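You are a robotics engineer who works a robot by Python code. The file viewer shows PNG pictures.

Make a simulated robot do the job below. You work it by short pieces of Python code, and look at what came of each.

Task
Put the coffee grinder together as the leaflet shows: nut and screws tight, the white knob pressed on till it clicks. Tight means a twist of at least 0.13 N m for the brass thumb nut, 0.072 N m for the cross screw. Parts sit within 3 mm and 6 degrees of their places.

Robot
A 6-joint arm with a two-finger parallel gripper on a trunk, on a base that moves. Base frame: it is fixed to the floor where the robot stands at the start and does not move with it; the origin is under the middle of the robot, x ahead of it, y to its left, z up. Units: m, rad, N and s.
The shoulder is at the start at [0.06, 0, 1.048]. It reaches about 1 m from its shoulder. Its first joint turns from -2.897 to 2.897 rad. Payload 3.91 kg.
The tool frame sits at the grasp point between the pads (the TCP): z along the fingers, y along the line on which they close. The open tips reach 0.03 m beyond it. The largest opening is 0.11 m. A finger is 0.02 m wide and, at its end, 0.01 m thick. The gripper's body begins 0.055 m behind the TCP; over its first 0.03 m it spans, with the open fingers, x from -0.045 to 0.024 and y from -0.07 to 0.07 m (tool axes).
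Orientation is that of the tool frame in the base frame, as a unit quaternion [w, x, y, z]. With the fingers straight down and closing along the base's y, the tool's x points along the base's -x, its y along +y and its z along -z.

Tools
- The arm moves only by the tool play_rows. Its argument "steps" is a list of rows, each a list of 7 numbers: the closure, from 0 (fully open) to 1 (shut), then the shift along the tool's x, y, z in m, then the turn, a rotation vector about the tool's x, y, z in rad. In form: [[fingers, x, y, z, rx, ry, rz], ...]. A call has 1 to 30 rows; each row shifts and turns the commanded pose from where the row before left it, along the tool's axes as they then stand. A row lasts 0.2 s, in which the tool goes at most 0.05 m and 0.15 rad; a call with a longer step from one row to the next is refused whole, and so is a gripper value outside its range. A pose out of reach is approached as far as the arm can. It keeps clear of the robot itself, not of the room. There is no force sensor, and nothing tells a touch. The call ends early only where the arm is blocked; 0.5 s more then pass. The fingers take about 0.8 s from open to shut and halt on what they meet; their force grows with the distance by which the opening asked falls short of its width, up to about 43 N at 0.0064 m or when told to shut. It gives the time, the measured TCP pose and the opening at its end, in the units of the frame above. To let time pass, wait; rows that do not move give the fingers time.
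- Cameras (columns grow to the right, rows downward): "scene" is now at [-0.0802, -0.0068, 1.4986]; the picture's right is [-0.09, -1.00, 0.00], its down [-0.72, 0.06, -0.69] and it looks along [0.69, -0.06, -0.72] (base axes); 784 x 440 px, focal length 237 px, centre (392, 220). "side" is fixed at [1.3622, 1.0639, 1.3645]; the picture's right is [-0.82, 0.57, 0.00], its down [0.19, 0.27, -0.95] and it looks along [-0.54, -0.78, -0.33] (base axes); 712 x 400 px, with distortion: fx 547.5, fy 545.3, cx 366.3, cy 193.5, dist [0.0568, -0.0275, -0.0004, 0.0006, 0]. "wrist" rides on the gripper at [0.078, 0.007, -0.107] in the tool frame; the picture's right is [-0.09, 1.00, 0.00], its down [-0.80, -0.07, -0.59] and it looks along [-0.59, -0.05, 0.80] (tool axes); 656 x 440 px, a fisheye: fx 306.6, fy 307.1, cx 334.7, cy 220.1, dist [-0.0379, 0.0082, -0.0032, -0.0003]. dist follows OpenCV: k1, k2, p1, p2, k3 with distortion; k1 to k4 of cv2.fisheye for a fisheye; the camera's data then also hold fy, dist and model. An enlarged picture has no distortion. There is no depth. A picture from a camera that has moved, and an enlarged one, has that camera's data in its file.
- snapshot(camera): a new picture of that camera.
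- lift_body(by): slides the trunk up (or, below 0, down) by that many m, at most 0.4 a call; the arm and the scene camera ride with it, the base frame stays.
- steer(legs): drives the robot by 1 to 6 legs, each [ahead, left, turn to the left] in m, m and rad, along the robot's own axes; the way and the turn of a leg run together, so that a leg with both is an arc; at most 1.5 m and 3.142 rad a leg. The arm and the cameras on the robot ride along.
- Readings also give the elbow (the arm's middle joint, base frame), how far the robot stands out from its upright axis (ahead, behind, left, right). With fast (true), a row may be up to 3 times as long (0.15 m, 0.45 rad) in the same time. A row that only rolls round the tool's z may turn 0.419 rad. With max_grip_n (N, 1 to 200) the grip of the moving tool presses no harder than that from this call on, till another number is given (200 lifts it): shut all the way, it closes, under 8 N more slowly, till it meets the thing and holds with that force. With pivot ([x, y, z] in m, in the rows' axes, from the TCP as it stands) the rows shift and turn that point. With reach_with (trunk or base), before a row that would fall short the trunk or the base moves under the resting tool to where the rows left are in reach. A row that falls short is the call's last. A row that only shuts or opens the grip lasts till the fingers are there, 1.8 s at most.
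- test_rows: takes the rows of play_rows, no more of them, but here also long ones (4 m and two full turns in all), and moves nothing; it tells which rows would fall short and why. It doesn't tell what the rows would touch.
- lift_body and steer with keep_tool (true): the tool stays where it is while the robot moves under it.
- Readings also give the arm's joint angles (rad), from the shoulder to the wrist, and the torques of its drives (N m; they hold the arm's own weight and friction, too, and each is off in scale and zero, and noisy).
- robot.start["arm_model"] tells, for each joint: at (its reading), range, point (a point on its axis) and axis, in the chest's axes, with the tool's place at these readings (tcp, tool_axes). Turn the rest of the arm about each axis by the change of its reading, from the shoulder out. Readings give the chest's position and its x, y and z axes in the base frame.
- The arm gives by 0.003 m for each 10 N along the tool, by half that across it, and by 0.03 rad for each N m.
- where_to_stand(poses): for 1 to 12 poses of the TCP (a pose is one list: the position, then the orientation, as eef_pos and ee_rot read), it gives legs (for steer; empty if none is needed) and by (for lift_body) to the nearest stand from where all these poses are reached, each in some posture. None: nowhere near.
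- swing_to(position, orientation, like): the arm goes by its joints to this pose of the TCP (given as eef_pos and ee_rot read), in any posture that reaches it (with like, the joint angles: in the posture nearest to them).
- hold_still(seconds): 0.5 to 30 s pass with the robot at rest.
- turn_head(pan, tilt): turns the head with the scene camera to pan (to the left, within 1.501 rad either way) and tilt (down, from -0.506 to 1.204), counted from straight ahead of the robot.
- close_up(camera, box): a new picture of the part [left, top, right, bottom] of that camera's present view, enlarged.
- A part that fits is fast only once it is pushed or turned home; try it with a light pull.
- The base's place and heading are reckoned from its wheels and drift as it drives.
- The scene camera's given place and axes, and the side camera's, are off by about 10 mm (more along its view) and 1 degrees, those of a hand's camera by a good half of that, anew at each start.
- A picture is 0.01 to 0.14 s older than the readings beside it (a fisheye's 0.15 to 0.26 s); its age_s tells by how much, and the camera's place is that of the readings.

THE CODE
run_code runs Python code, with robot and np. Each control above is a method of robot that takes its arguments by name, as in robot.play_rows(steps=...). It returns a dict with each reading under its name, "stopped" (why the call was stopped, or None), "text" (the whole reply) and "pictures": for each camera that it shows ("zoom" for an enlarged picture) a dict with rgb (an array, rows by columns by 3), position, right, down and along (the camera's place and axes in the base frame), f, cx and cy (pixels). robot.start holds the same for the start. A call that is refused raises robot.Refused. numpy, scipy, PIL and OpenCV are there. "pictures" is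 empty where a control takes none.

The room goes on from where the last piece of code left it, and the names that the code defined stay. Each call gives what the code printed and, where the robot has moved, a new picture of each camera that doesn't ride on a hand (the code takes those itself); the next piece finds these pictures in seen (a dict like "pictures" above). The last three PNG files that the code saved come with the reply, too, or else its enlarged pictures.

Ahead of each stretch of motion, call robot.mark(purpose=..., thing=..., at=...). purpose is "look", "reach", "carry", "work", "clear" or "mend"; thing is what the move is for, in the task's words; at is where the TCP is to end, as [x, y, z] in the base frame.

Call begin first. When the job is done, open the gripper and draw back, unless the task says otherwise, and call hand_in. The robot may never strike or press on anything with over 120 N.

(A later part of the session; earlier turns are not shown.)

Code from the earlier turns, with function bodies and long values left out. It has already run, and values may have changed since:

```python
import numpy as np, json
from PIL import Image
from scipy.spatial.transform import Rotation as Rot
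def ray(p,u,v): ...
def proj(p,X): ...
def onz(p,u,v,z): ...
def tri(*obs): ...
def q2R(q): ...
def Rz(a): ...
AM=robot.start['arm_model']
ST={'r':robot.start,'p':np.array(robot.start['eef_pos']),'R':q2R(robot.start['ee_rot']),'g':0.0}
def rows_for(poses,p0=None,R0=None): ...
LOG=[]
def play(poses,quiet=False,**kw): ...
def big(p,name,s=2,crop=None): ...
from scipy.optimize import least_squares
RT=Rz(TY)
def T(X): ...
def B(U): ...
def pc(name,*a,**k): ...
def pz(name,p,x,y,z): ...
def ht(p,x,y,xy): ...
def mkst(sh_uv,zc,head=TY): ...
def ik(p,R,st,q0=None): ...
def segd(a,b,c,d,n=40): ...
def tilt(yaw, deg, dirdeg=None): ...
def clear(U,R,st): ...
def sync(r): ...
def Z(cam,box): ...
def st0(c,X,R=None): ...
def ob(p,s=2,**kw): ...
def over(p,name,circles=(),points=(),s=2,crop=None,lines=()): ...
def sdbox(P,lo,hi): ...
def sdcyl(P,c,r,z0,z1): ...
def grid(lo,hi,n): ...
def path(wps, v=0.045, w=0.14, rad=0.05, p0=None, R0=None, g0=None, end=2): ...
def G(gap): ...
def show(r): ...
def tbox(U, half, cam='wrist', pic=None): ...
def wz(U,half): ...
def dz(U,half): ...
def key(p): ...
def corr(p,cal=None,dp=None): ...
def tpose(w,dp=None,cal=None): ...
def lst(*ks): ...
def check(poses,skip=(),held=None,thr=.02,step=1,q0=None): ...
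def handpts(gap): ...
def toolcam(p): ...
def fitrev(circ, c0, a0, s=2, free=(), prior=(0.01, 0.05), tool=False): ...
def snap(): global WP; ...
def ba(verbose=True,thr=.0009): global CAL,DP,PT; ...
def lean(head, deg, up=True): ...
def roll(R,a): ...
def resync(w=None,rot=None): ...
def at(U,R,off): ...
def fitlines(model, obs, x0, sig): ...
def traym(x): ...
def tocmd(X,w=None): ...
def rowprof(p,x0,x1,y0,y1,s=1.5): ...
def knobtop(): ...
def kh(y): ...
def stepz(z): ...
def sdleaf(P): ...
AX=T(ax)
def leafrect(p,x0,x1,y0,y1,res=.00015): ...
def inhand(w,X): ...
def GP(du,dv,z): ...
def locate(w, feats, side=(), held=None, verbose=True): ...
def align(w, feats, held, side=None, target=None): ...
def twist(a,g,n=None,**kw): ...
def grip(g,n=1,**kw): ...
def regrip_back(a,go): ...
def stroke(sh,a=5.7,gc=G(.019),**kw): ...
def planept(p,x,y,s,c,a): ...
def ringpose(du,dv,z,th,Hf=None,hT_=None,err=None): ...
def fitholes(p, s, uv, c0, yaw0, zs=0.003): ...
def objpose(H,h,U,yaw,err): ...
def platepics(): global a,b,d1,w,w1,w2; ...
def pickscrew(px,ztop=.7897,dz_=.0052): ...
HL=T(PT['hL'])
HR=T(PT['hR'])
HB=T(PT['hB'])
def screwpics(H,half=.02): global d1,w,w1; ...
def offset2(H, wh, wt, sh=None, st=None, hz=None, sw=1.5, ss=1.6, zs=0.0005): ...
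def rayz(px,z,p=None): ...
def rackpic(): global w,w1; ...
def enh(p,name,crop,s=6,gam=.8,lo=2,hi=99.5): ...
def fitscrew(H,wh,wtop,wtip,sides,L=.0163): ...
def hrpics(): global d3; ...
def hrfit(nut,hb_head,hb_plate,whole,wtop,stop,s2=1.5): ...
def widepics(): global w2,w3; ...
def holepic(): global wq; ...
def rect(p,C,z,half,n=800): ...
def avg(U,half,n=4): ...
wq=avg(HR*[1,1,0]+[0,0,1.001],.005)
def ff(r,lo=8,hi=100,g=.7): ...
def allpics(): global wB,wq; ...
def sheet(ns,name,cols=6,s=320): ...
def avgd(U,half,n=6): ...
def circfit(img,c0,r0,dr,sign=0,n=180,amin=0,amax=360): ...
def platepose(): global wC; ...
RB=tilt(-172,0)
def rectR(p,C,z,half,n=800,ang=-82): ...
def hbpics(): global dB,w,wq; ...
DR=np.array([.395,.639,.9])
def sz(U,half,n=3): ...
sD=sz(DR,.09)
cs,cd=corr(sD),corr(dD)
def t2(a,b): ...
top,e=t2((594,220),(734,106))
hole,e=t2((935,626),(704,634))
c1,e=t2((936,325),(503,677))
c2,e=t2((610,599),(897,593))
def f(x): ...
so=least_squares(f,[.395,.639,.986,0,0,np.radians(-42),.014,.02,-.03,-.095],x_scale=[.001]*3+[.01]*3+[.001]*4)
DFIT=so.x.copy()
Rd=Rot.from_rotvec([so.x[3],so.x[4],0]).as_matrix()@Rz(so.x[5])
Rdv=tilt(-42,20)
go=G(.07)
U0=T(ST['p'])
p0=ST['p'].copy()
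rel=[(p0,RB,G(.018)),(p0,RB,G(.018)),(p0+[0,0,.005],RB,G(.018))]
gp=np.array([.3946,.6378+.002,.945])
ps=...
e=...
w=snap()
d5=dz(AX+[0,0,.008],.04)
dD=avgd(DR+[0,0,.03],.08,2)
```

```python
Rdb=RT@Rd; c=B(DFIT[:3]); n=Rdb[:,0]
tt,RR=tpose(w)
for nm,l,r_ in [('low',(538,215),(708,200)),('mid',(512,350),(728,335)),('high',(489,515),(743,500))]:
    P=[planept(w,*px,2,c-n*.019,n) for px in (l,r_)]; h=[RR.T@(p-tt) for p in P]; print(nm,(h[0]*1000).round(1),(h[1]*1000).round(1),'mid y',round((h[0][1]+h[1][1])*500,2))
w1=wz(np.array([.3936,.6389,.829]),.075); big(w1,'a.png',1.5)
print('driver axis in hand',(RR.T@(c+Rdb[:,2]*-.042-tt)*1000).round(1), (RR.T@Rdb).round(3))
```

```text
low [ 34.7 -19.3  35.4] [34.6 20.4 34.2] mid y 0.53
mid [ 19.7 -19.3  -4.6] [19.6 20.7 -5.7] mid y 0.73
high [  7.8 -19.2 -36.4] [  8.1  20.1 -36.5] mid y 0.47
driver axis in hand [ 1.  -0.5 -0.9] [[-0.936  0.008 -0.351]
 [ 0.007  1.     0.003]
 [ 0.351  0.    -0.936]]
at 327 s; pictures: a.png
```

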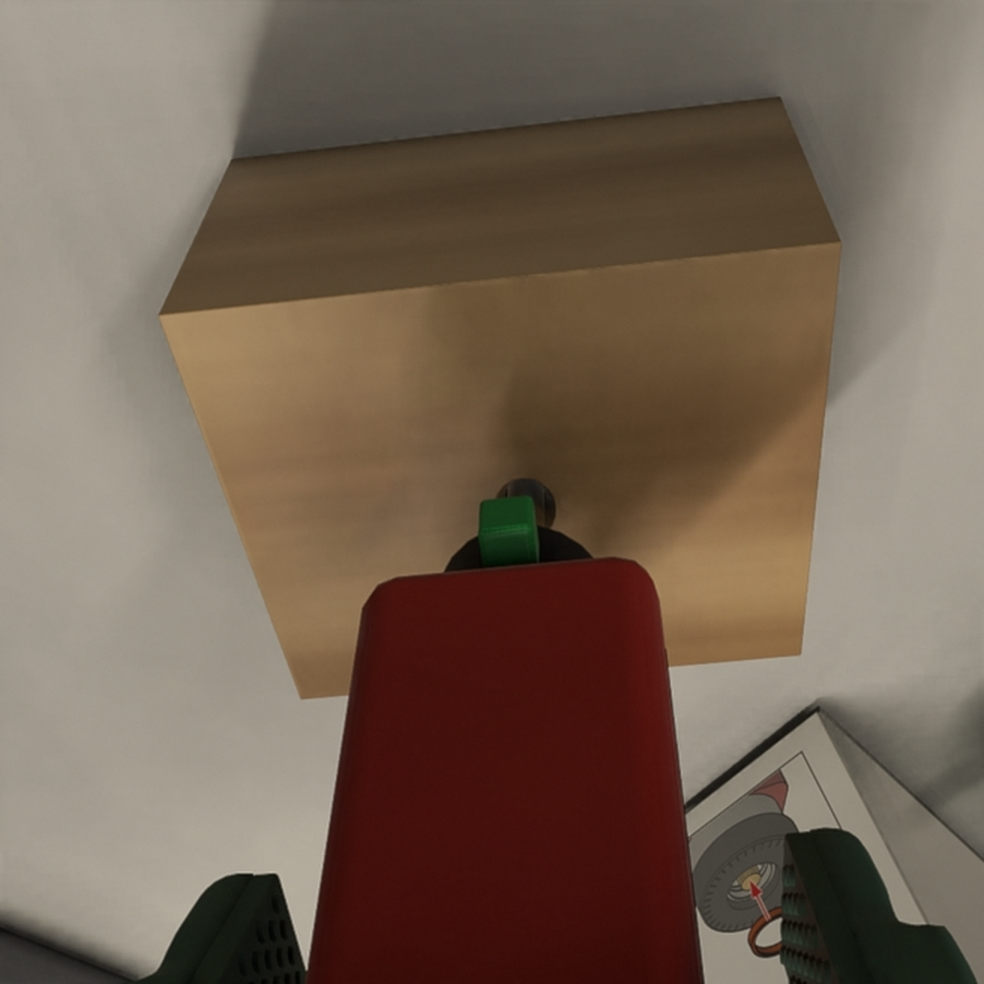

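```python
p0=ST['p']+ST['R'][:,1]*.0003; gd=G(.033); DPICK=(p0.copy(),Rdv.copy())
play([(p0,Rdv,G(.054)),(p0,Rdv,G(.045)),(p0,Rdv,G(.040)),(p0,Rdv,gd)],max_grip_n=200)
w=snap(); WDpick=w; wDpick=wz(np.array([.3936,.6389,.829]),.02)
dPick=avgd(DR*[1,1,0]+[0,0,.845],.03,3)
robot.mark(purpose='carry',thing='screwdriver',at=B(np.array([HL[0],HL[1],1.19])).tolist())
play([(p0+[0,0,z],Rdv,gd) for z in (.004,.018,.04,.065,.085,.095)])
w=snap(); w1=wz(np.array([.3936,.6389,.87]),.04); big(w1,'a.png',1.5)
dD=avgd(DR*[1,1,0]+[0,0,.88],.045,3); Image.fromarray(ff(dD['rgb'],0,200,.7)).resize((1424,796),Image.BICUBIC).save('b.png')
```

```text
t 328.6 U [0.3948 0.6371 0.9436] gap 0.042 stop None err [ 0.  -2.9 -1.4] rot [-0.002 -0.     0.   ] chest z 1.1141
  q [-1.365, 0.719, 0.0, 1.986, -0.489, 0.679, 2.519] tau [0.6, -24.76, -0.24, -3.2, -0.72, 0.41, 0.01]
tcp est [0.3957 0.637  0.9437] read-cam [-1.8  0.2 -0.1] est-cmd [ 0.9 -3.  -1.3] rot [-0.0017  0.0002 -0.0011]
t 330.2 U [0.3959 0.6383 1.0387] gap 0.042 stop None err [ 1.1 -1.7 -1.3] rot [-0.004 -0.    -0.   ] chest z 1.1141
  q [-1.375, 0.492, 0.0, 1.915, -0.37, 0.955, 2.36] tau [-0.45, -20.45, -0.38, -5.94, -1.38, 0.21, 0.04]
tcp est [0.3957 0.6383 1.039 ] read-cam [ 0.3  0.  -0.5] est-cmd [ 0.9 -1.7 -1. ] rot [-0.0026 -0.0032 -0.0028]
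at 330 s; pictures: scene, side, a.png, b.png
```

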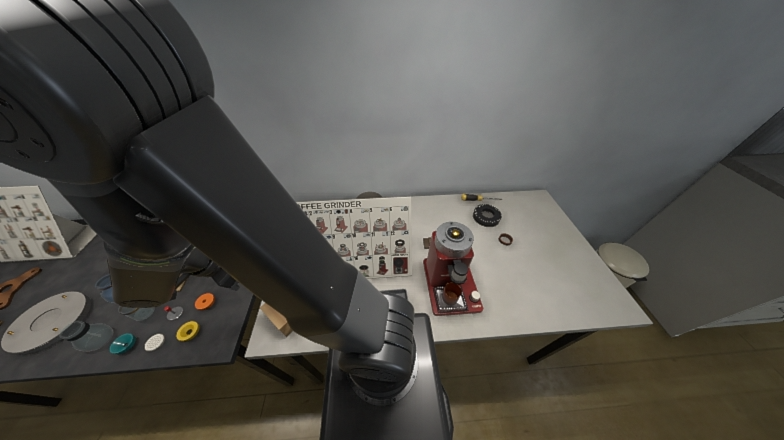

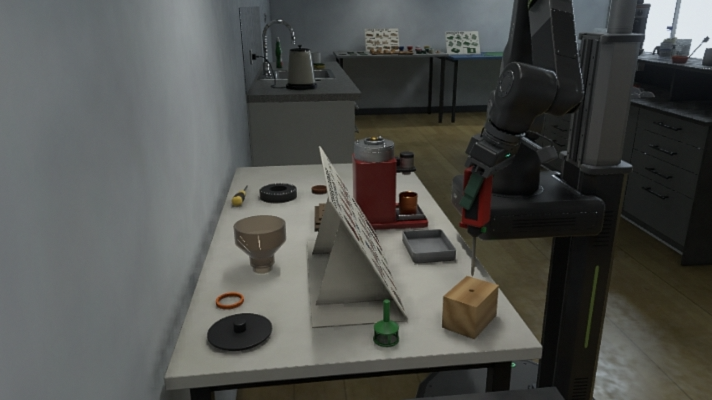

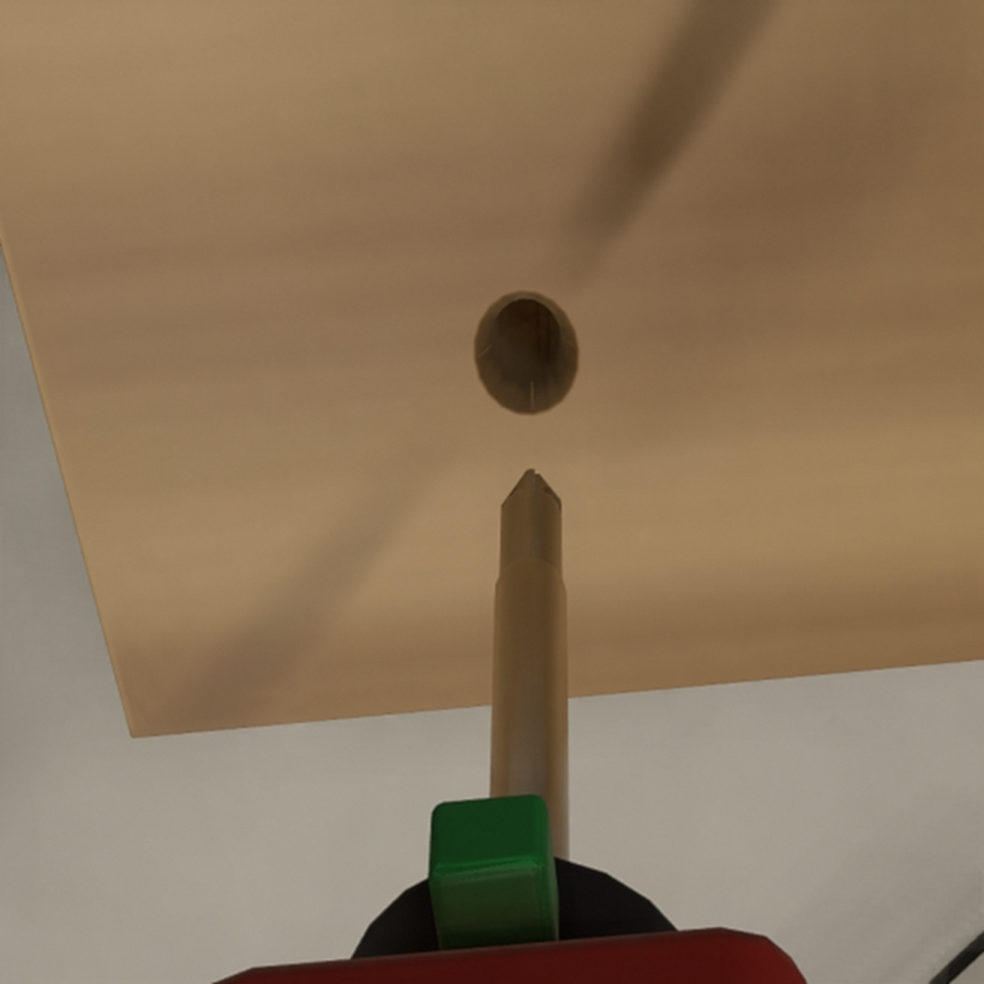

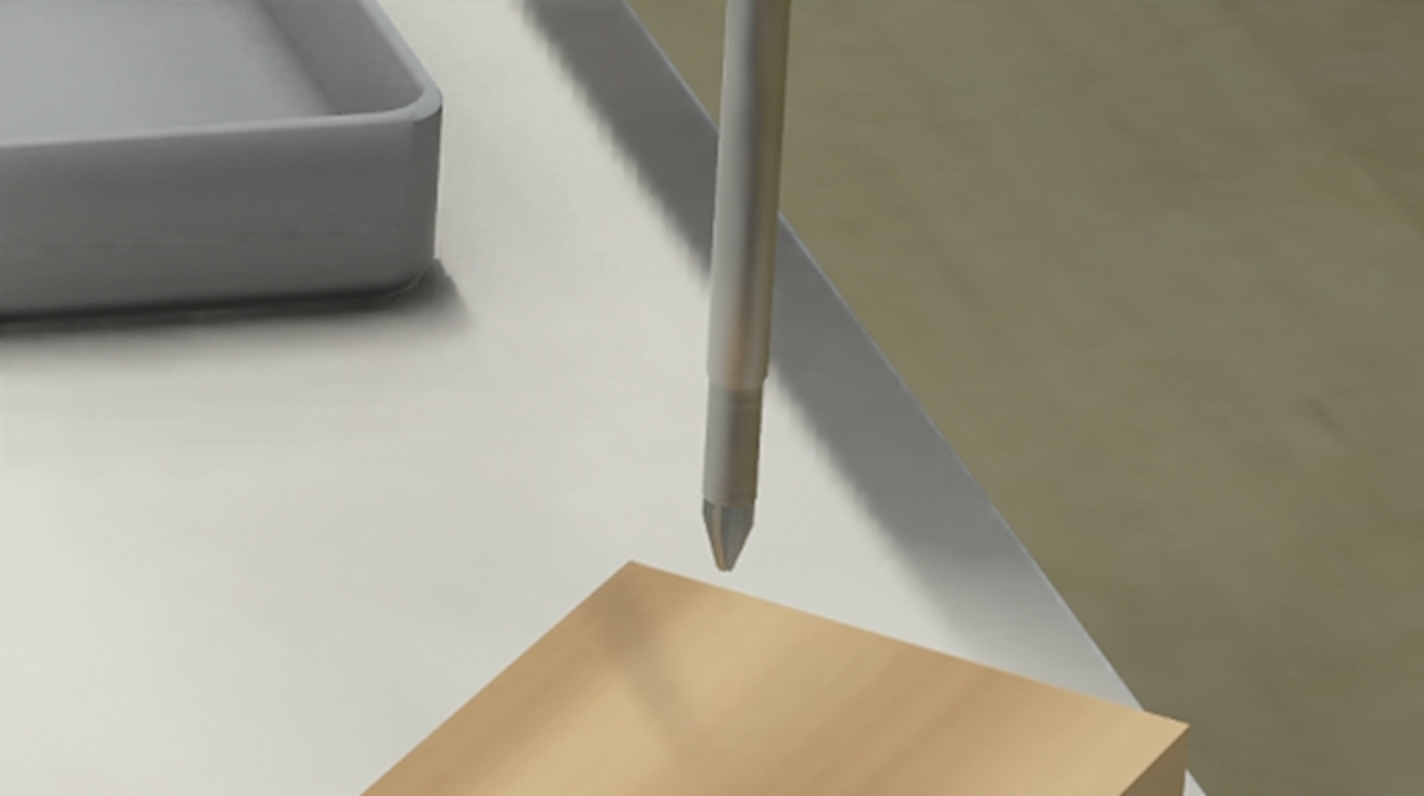

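```python
X,e=tri((corr(w1),531/1.5,471/1.5),(corr(dD),725/2,569/2)); print(T(X),e)
TIP=inhand(w,X)[0]; print(TIP)
print('hole by wrist',T(onz(corr(w1),527/1.5,353/1.5,.829)))
tt,RR=tpose(w); 
# shaft direction in the side picture
P1=planept(dD,758,5,2,X,B(np.array([.1,1,0]))); print('shaft dir',T(P1-X)/np.linalg.norm(P1-X))
w1T=w1; wT=w
for yaw in (-20,-10): print(yaw,T(tilt(yaw,20)@TIP))
```

```text
[0.3941 0.6405 0.8615] [0.0001, 0.0001]
[0.0639 0.0004 0.1656]
hole by wrist [0.3947 0.6389 0.829 ]
shaft dir [ 0.0085 -0.0009  1.    ]
-20 [-0.0031  0.0016 -0.1775]
-10 [-0.0033  0.001  -0.1775]
at 330 s; pictures: none, as the robot has not moved
```

```python
RW=tilt(-15,20.7); EC=np.array([-.001,-.003,0])
def tipcmd(U,R=None): return np.array(U)-T((RW if R is None else R)@TIP)-EC
hv=tipcmd([HL[0],HL[1],1.0125]); print(hv)
ps=path([(np.array([.42,.60,1.14]),tilt(-38,20),gd),(np.array([.475,.36,1.225]),tilt(-25,20.5),gd),(hv+[0,.02,.03],RW,gd),(hv,RW,gd)],rad=.05,end=3)
check(ps,skip=('driver',),thr=.03,held=.042)
for p,R,_ in ps: print(T(p+R@TIP).round(3),end=' ')
play(ps+[ps[-1]])
def drvpics(H,z=1.009):
    global w,wq,dB
    w=snap(); wq=avg(H*[1,1,0]+[0,0,1.006],.012,2)
    Image.fromarray(ff(rectR(wq,H,1.0073,.012,1200,-90),5,170,.65)).save('a.png')
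    dB=avgd(H*[1,1,0]+[0,0,z],.005,4)
    uv=proj(corr(dB),B(H*[1,1,0]+[0,0,1.0]))[0]; x0,y0=int(round(uv[0]))-70,int(round(uv[1]))-115
    Image.fromarray(ff(dB['rgb'][y0:y0+140,x0:x0+140],10,160,.7)).resize((1120,1120),Image.BICUBIC).save('b.png'); print('hole pred side px',(uv-[x0,y0])*8,'px/mm',8*dB['f']/np.linalg.norm(corr(dB)['position']-B(H))/1000,'cam',(T(corr(w)['position'])-H*[1,1,0]-[0,0,1.0073]).round(4),'tip est',(T(tpose(w)[0]+tpose(w)[1]@TIP)-H*[1,1,0]-[0,0,1]).round(4))
drvpics(HL)
```

```text
[0.4933 0.1323 1.19  ]
n 16 close: {} 
 qmin [-1.36 -0.25  0.    1.89 -0.38  0.91 -0.22] qmax [0.44 0.43 0.   2.03 0.08 1.21 2.3 ] maxstep 0.28
[0.398 0.633 0.886] [0.408 0.617 0.924] [0.418 0.593 0.958] [0.428 0.557 0.979] [0.437 0.517 0.993] [0.446 0.477 1.007] [0.456 0.438 1.021] [0.465 0.398 1.034] [0.472 0.357 1.044] [0.478 0.314 1.046] [0.482 0.272 1.045] [0.485 0.229 1.044] [0.489 0.186 1.042] [0.492 0.155 1.034] [0.492 0.139 1.021] [0.492 0.133 1.012] t 333.2 U [0.4739 0.3504 1.2202] gap 0.042 stop None err [-19.4 218.1  30.2] rot [ 0.002 -0.004 -0.176] chest z 1.1143
  q [-0.593, -0.229, 0.0, 2.032, -0.339, 1.168, 1.138] tau [-0.38, -2.07, -0.16, -10.54, -1.94, -0.2, 0.03]
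tcp est [0.4735 0.3508 1.2206] read-cam [ 0.9 -0.7 -0.8] est-cmd [-19.8 218.5  30.6] rot [ 0.0018 -0.0042 -0.1768]
hole pred side px [560.0787 916.8891] px/mm 44.7874342415132 cam [-0.1044  0.2765  0.2852] tip est [-0.0179  0.2219  0.0431]
at 333 s; pictures: scene, side, a.png, b.png
```

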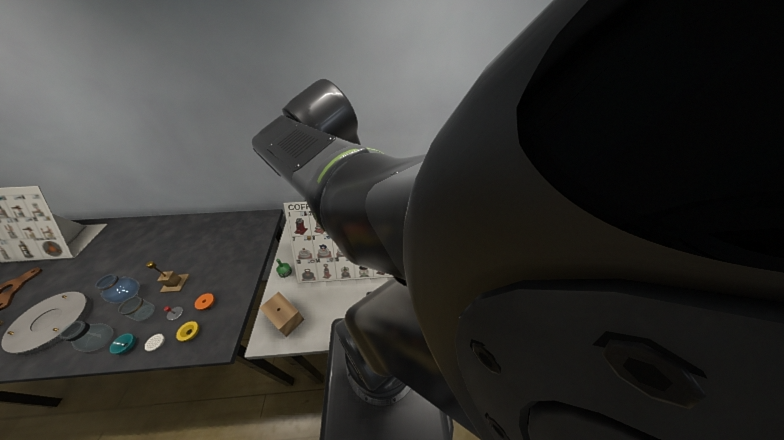

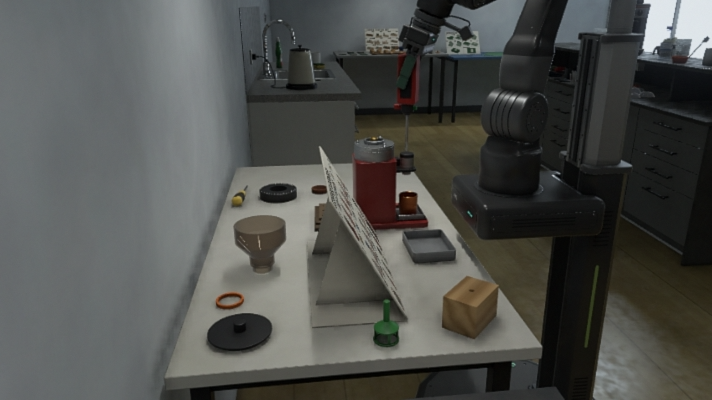

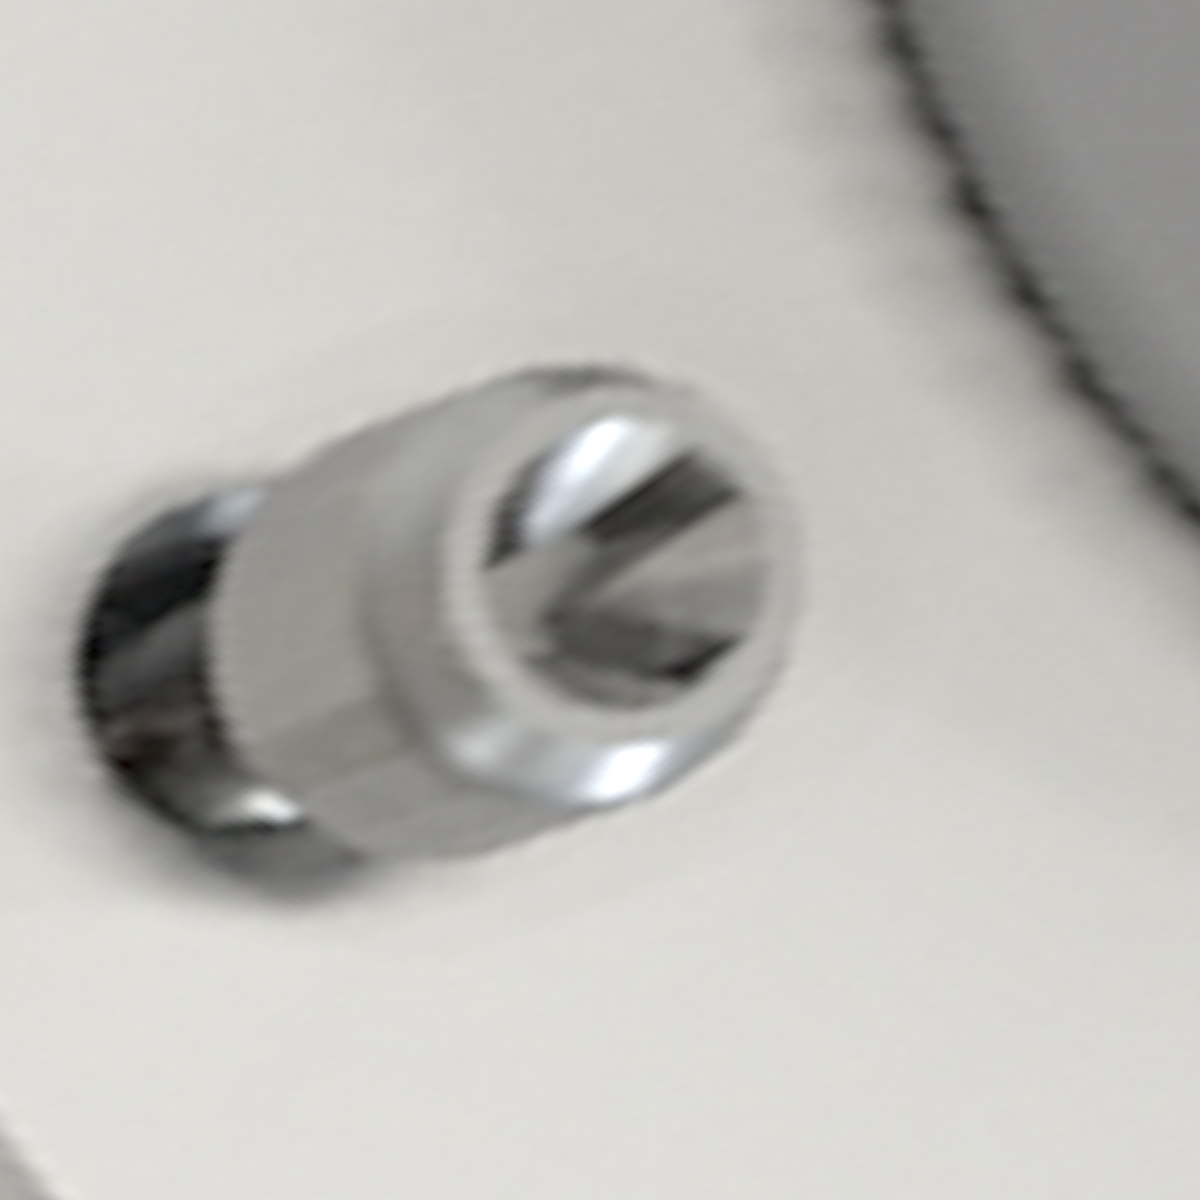

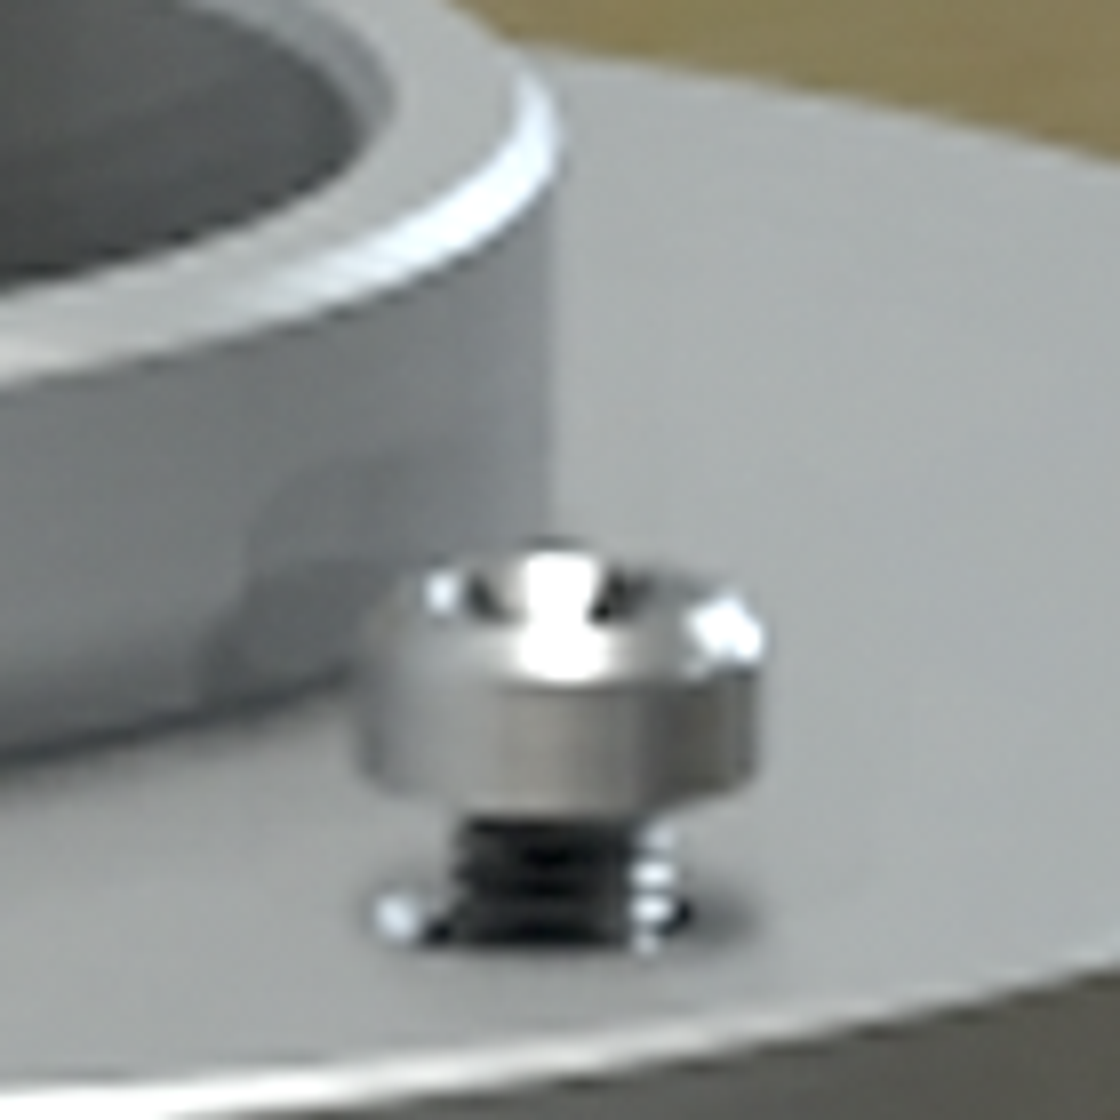

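```python
def play(poses,quiet=False,**kw):
    r=None
    for i in range(0,len(poses),30):
        ch=poses[i:i+30]
        r=robot.play_rows(steps=rows_for(ch),**kw)
        ST['r']=r; ST['p']=np.array(ch[-1][0]);ST['R']=np.array(ch[-1][1]);ST['g']=ch[-1][2]; LOG.append(r['text'])
        if r['stopped'] or 'out of reach' in r['text']:
            print('STOPPED',r['text']); ST['p']=np.array(r['eef_pos']);ST['R']=q2R(r['ee_rot']); break
    if not quiet: show(r)
    return r
def test(ps):
    for k in [ps[:30]]:
        r=robot.test_rows(steps=rows_for(k)); print(r['text'][:600])
r=ST['r']; print(T(ps[8][0]),T(ps[9][0]))
ST['p']=np.array(r['eef_pos'])-B(np.array([0,-.002,-.001])); ST['R']=ps[8][1].copy()
print(Rot.from_matrix(q2R(r['ee_rot'])@ST['R'].T).as_rotvec())
ps2=path([(np.array([.535,.29,1.215]),tilt(-21,20.6),gd),(hv+[.01,.03,.028],RW,gd)],rad=.03,end=2)
check(ps2,skip=('driver',),thr=.03,held=.042); test(ps2)
```

```text
[0.474  0.3556 1.221 ] [0.4791 0.3132 1.2238]
[-0.0033 -0.006  -0.0044]
n 7 close: {} 
 qmin [-0.49 -0.19  0.    1.87 -0.31  0.98 -0.06] qmax [ 0.31 -0.08  0.    2.01  0.02  1.12  1.01] maxstep 0.22
would fall short: row 1, 2, 3, 4, 5, 6, 7 (row 1: the arm would meet the robot's body; short by 0.019 m and 0.017 rad; another posture of the arm reaches the last pose; with reach_with the robot looks for a place from which the rows are in reach)
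at 333 s; pictures: scene, side
```

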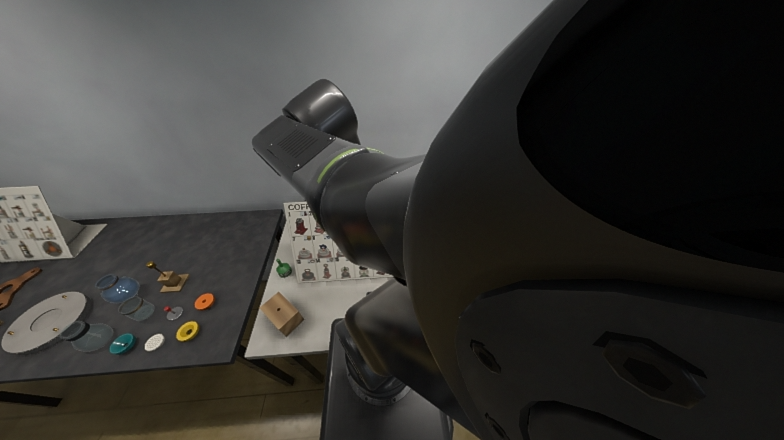

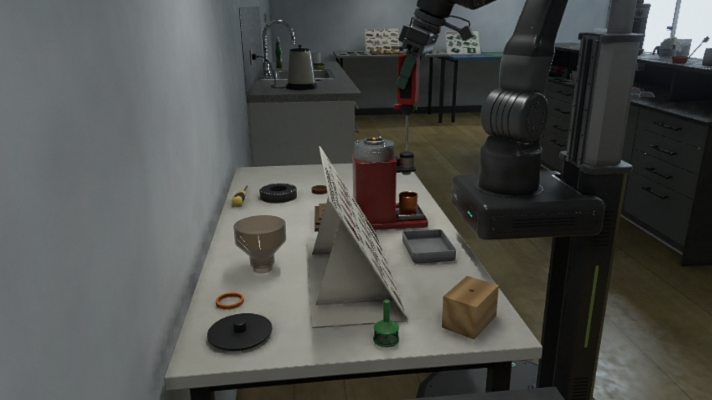

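```python
for u1,u2 in [(.56,.55),(.59,.57),(.61,.59)]:
    ps2=path([(np.array([u1,.36,1.215]),tilt(-24,20.6),gd),(np.array([u2,.21,1.215]),tilt(-17,20.6),gd),(hv+[.01,.012,.028],RW,gd),(hv,RW,gd)],rad=.03,end=2)
    print(u1,u2); check(ps2,skip=('driver',),thr=.03,held=.042); test(ps2)
```

```text
0.56 0.55
n 9 close: {} 
 qmin [-0.54 -0.15  0.    1.86 -0.33  0.91 -0.2 ] qmax [ 0.43 -0.02  0.    1.98  0.07  1.12  1.09] maxstep 0.23
every row is in reach
0.59 0.57
n 10 close: {} 
 qmin [-0.54 -0.15  0.    1.82 -0.33  0.91 -0.2 ] qmax [0.43 0.05 0.   1.98 0.07 1.13 1.08] maxstep 0.22
every row is in reach
0.61 0.59
n 11 close: {} 
 qmin [-0.54 -0.15  0.    1.78 -0.33  0.91 -0.2 ] qmax [0.43 0.1  0.   1.98 0.07 1.13 1.08] maxstep 0.2
every row is in reach
at 333 s; pictures: scene, side
```

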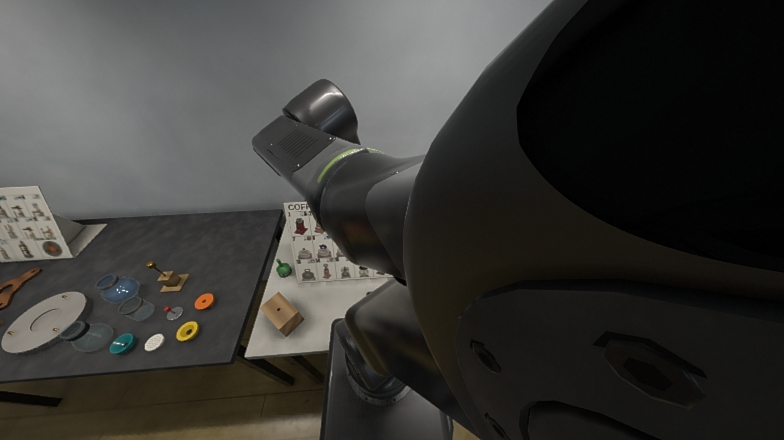

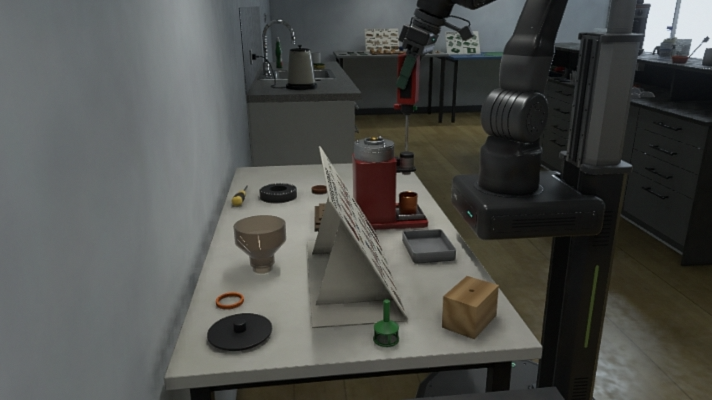

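```python
ps2=path([(np.array([.56,.355,1.215]),tilt(-24,20.6),gd),(np.array([.55,.21,1.215]),tilt(-17,20.6),gd),(hv+[0,0,.018],RW,gd)],rad=.03,end=2)
test(ps2)
play(ps2); drvpics(HL,1.012)
```

```text
every row is in reach
t 335.5 U [0.4915 0.1299 1.2067] gap 0.042 stop None err [-1.8 -2.3 -1.3] rot [-0.    -0.003  0.005] chest z 1.1143
  q [0.449, -0.044, 0.0, 1.868, 0.082, 0.962, -0.225] tau [-0.17, -7.94, -0.4, -11.44, -1.13, -0.39, 0.04]
tcp est [0.492  0.1297 1.207 ] read-cam [-0.9  0.5 -0.5] est-cmd [-1.3 -2.6 -1. ] rot [ 0.0008 -0.0065  0.002 ]
hole pred side px [560.0787 923.2891] px/mm 44.7874342415132 cam [-0.0946  0.0392  0.2713] tip est [0.0008 0.0005 0.0295]
at 335 s; pictures: scene, side, a.png, b.png
```

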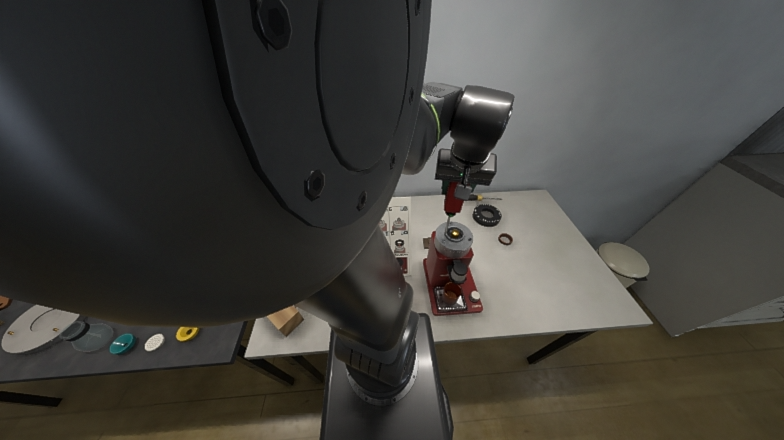

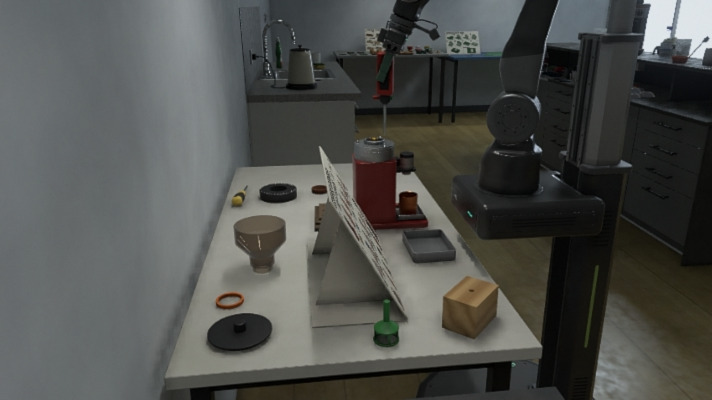

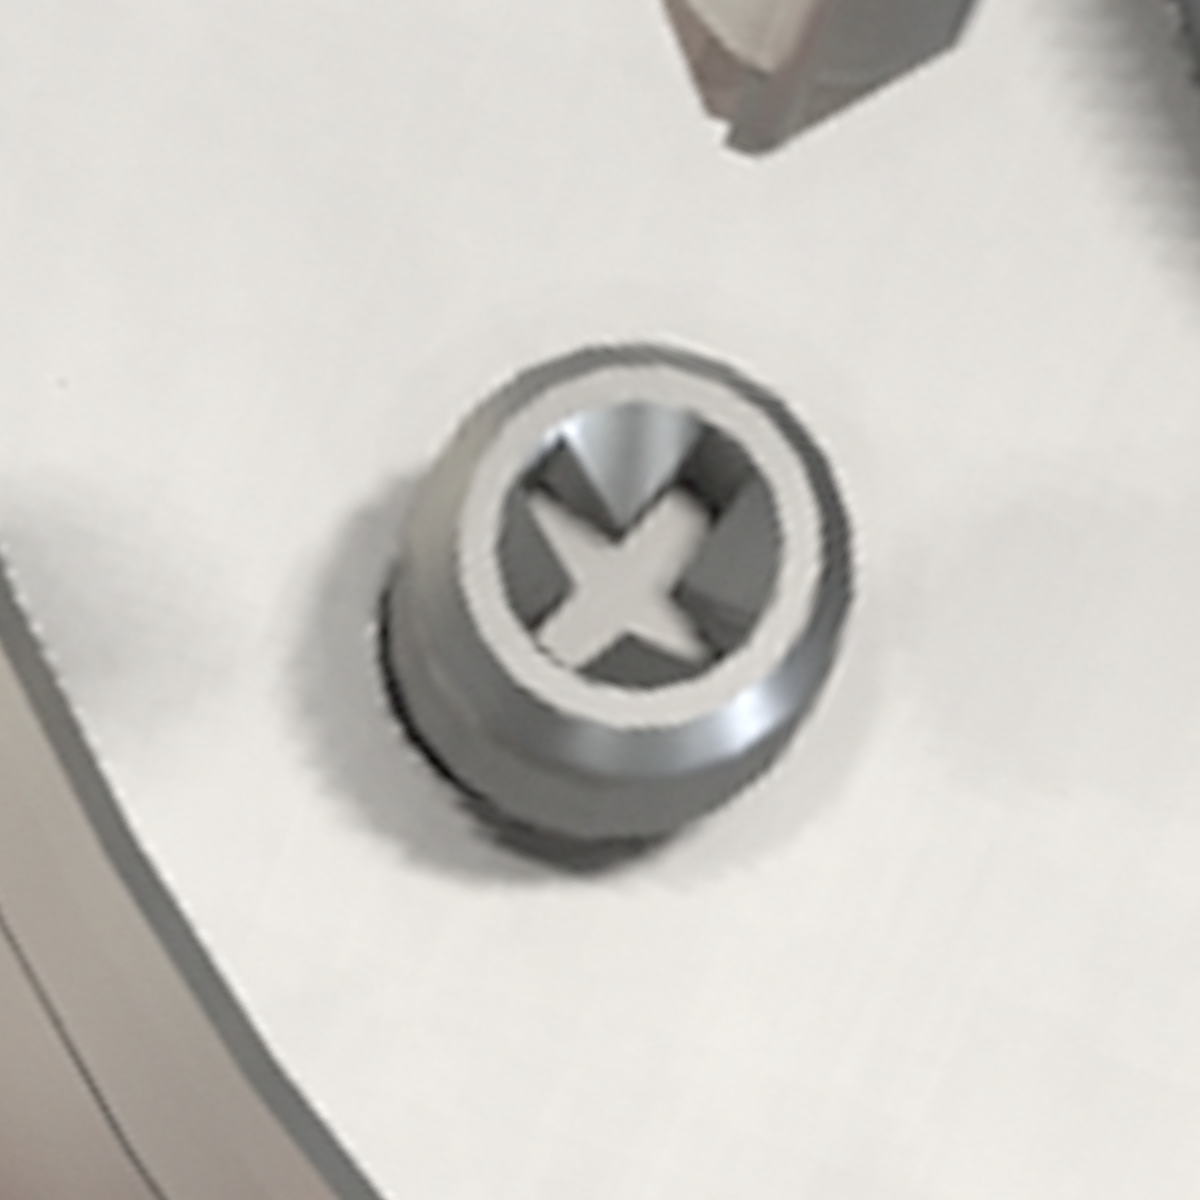

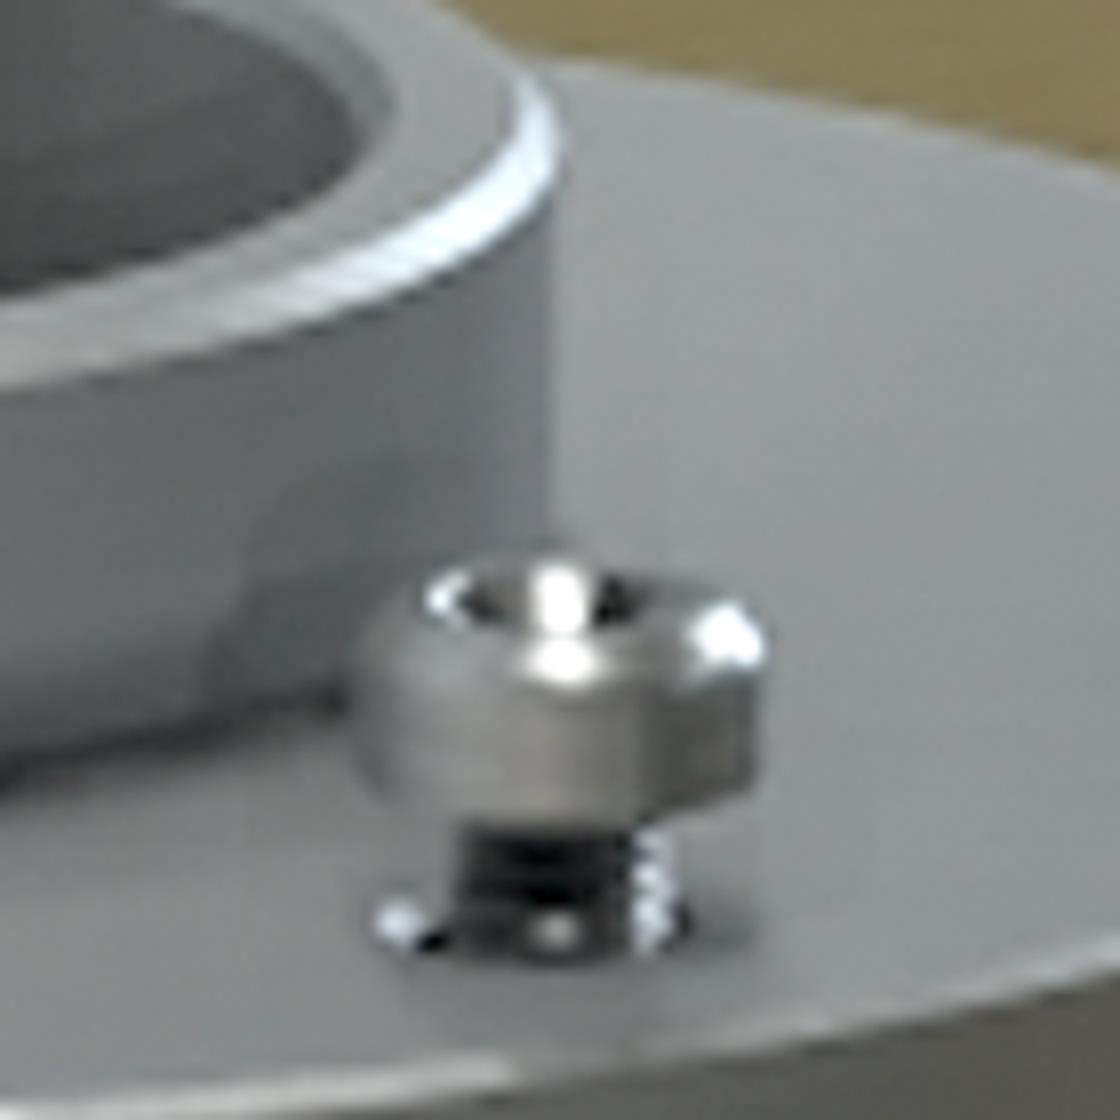

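```python
U0=T(ST['p']); d=np.array([.0003,-.0011,-.020])
robot.mark(purpose='work',thing='cross screw',at=B(U0+d-[0,0,.01]).tolist())
play([(B(U0+d*[min(1,1.6*f),min(1,1.6*f),f]),RW,gd) for f in (.4,.8,1,1)]); drvpics(HL)
```

```text
t 336.5 U [0.4927 0.127  1.1871] gap 0.042 stop None err [-0.9 -4.2 -0.9] rot [-0.    -0.003  0.005] chest z 1.1143
  q [0.452, -0.016, 0.0, 1.906, 0.087, 0.895, -0.237] tau [-0.22, -8.68, -0.16, -10.52, -1.15, -0.53, -0.01]
tcp est [0.4928 0.1278 1.1862] read-cam [-0.1 -1.6  1.9] est-cmd [-0.8 -3.4 -1.8] rot [ 0.0016 -0.0041  0.0022]
hole pred side px [560.0787 916.8891] px/mm 44.7874342415132 cam [-0.0936  0.0372  0.2508] tip est [ 0.0012 -0.0012  0.0087]
at 337 s; pictures: scene, side, a.png, b.png
```

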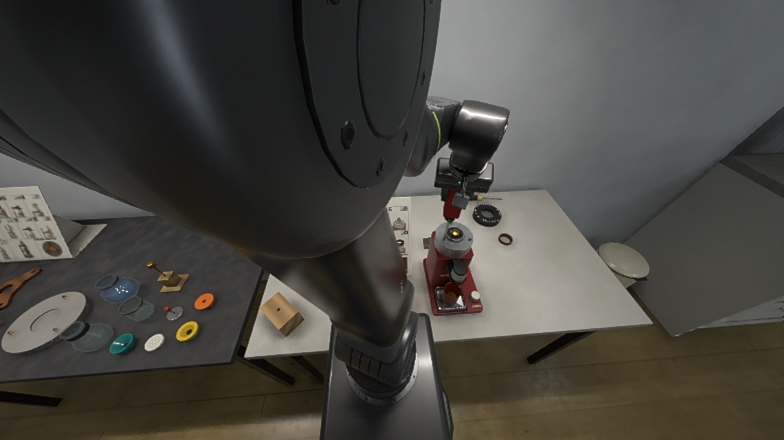

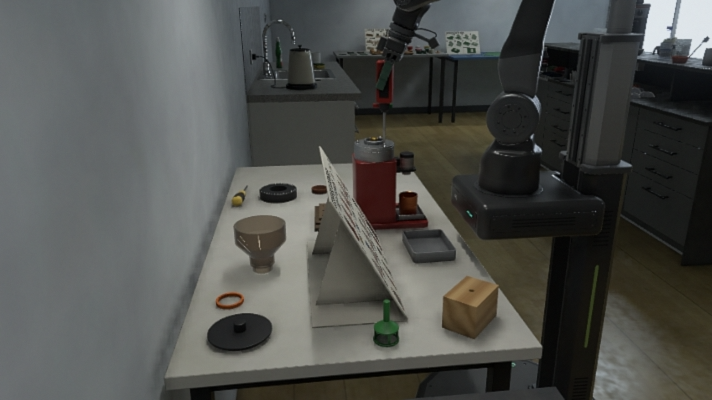

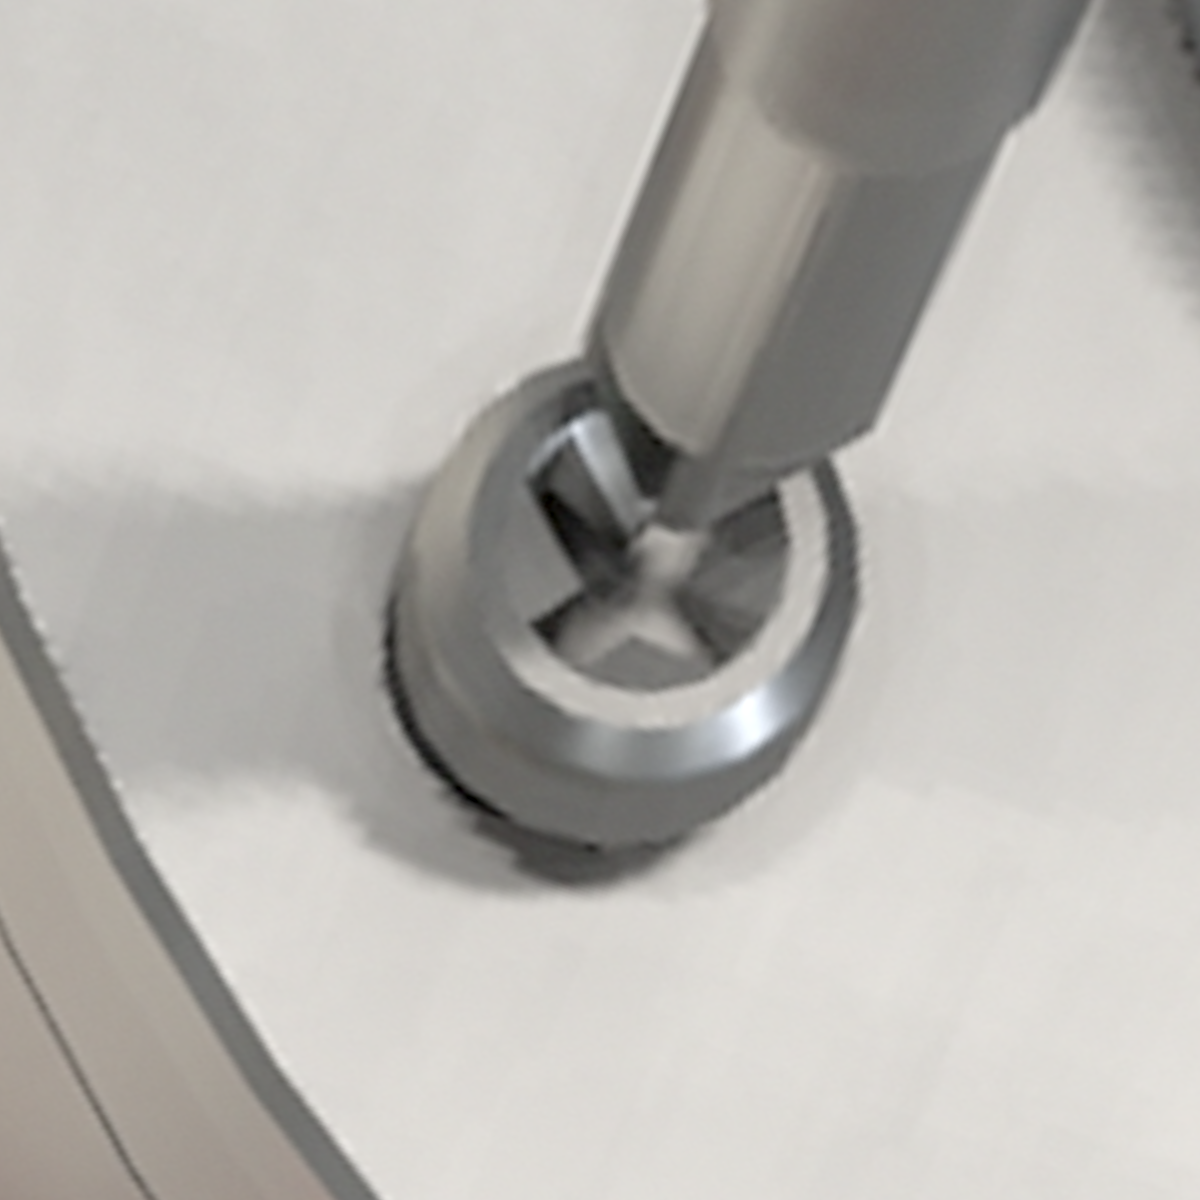

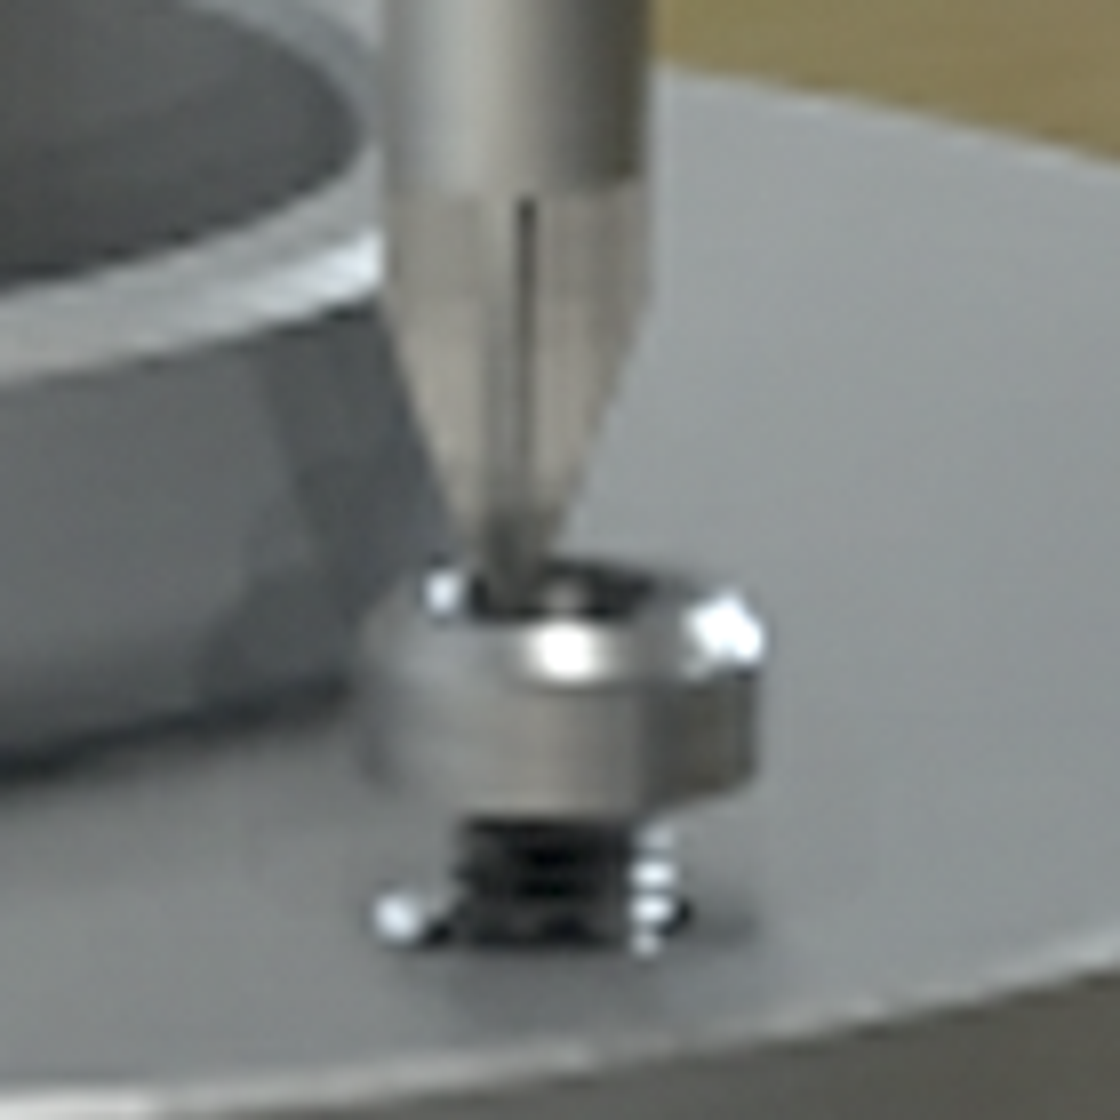

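```python
U0=T(ST['p']); d=np.array([-.0007,.0005,-.007])
play([(B(U0+d*[min(1,3*f),min(1,3*f),f]),RW,gd) for f in (.2,.45,.7,1,1,1)]); drvpics(HL)
```

```text
t 337.8 U [0.4937 0.1277 1.1841] gap 0.042 stop None err [ 0.8 -4.   3.1] rot [0.005 0.002 0.005] chest z 1.1144
  q [0.452, -0.009, 0.0, 1.908, 0.091, 0.892, -0.239] tau [-0.15, -4.23, -0.41, -6.88, -0.69, -0.43, -0.03]
tcp est [0.4935 0.1283 1.1832] read-cam [ 0.4 -1.2  1.9] est-cmd [ 0.6 -3.4  2.2] rot [0.0036 0.0008 0.0023]
hole pred side px [560.0787 916.8891] px/mm 44.7874342415132 cam [-0.0926  0.0376  0.2483] tip est [ 0.001  -0.0003  0.0057]
at 340 s; pictures: scene, side, a.png, b.png
```

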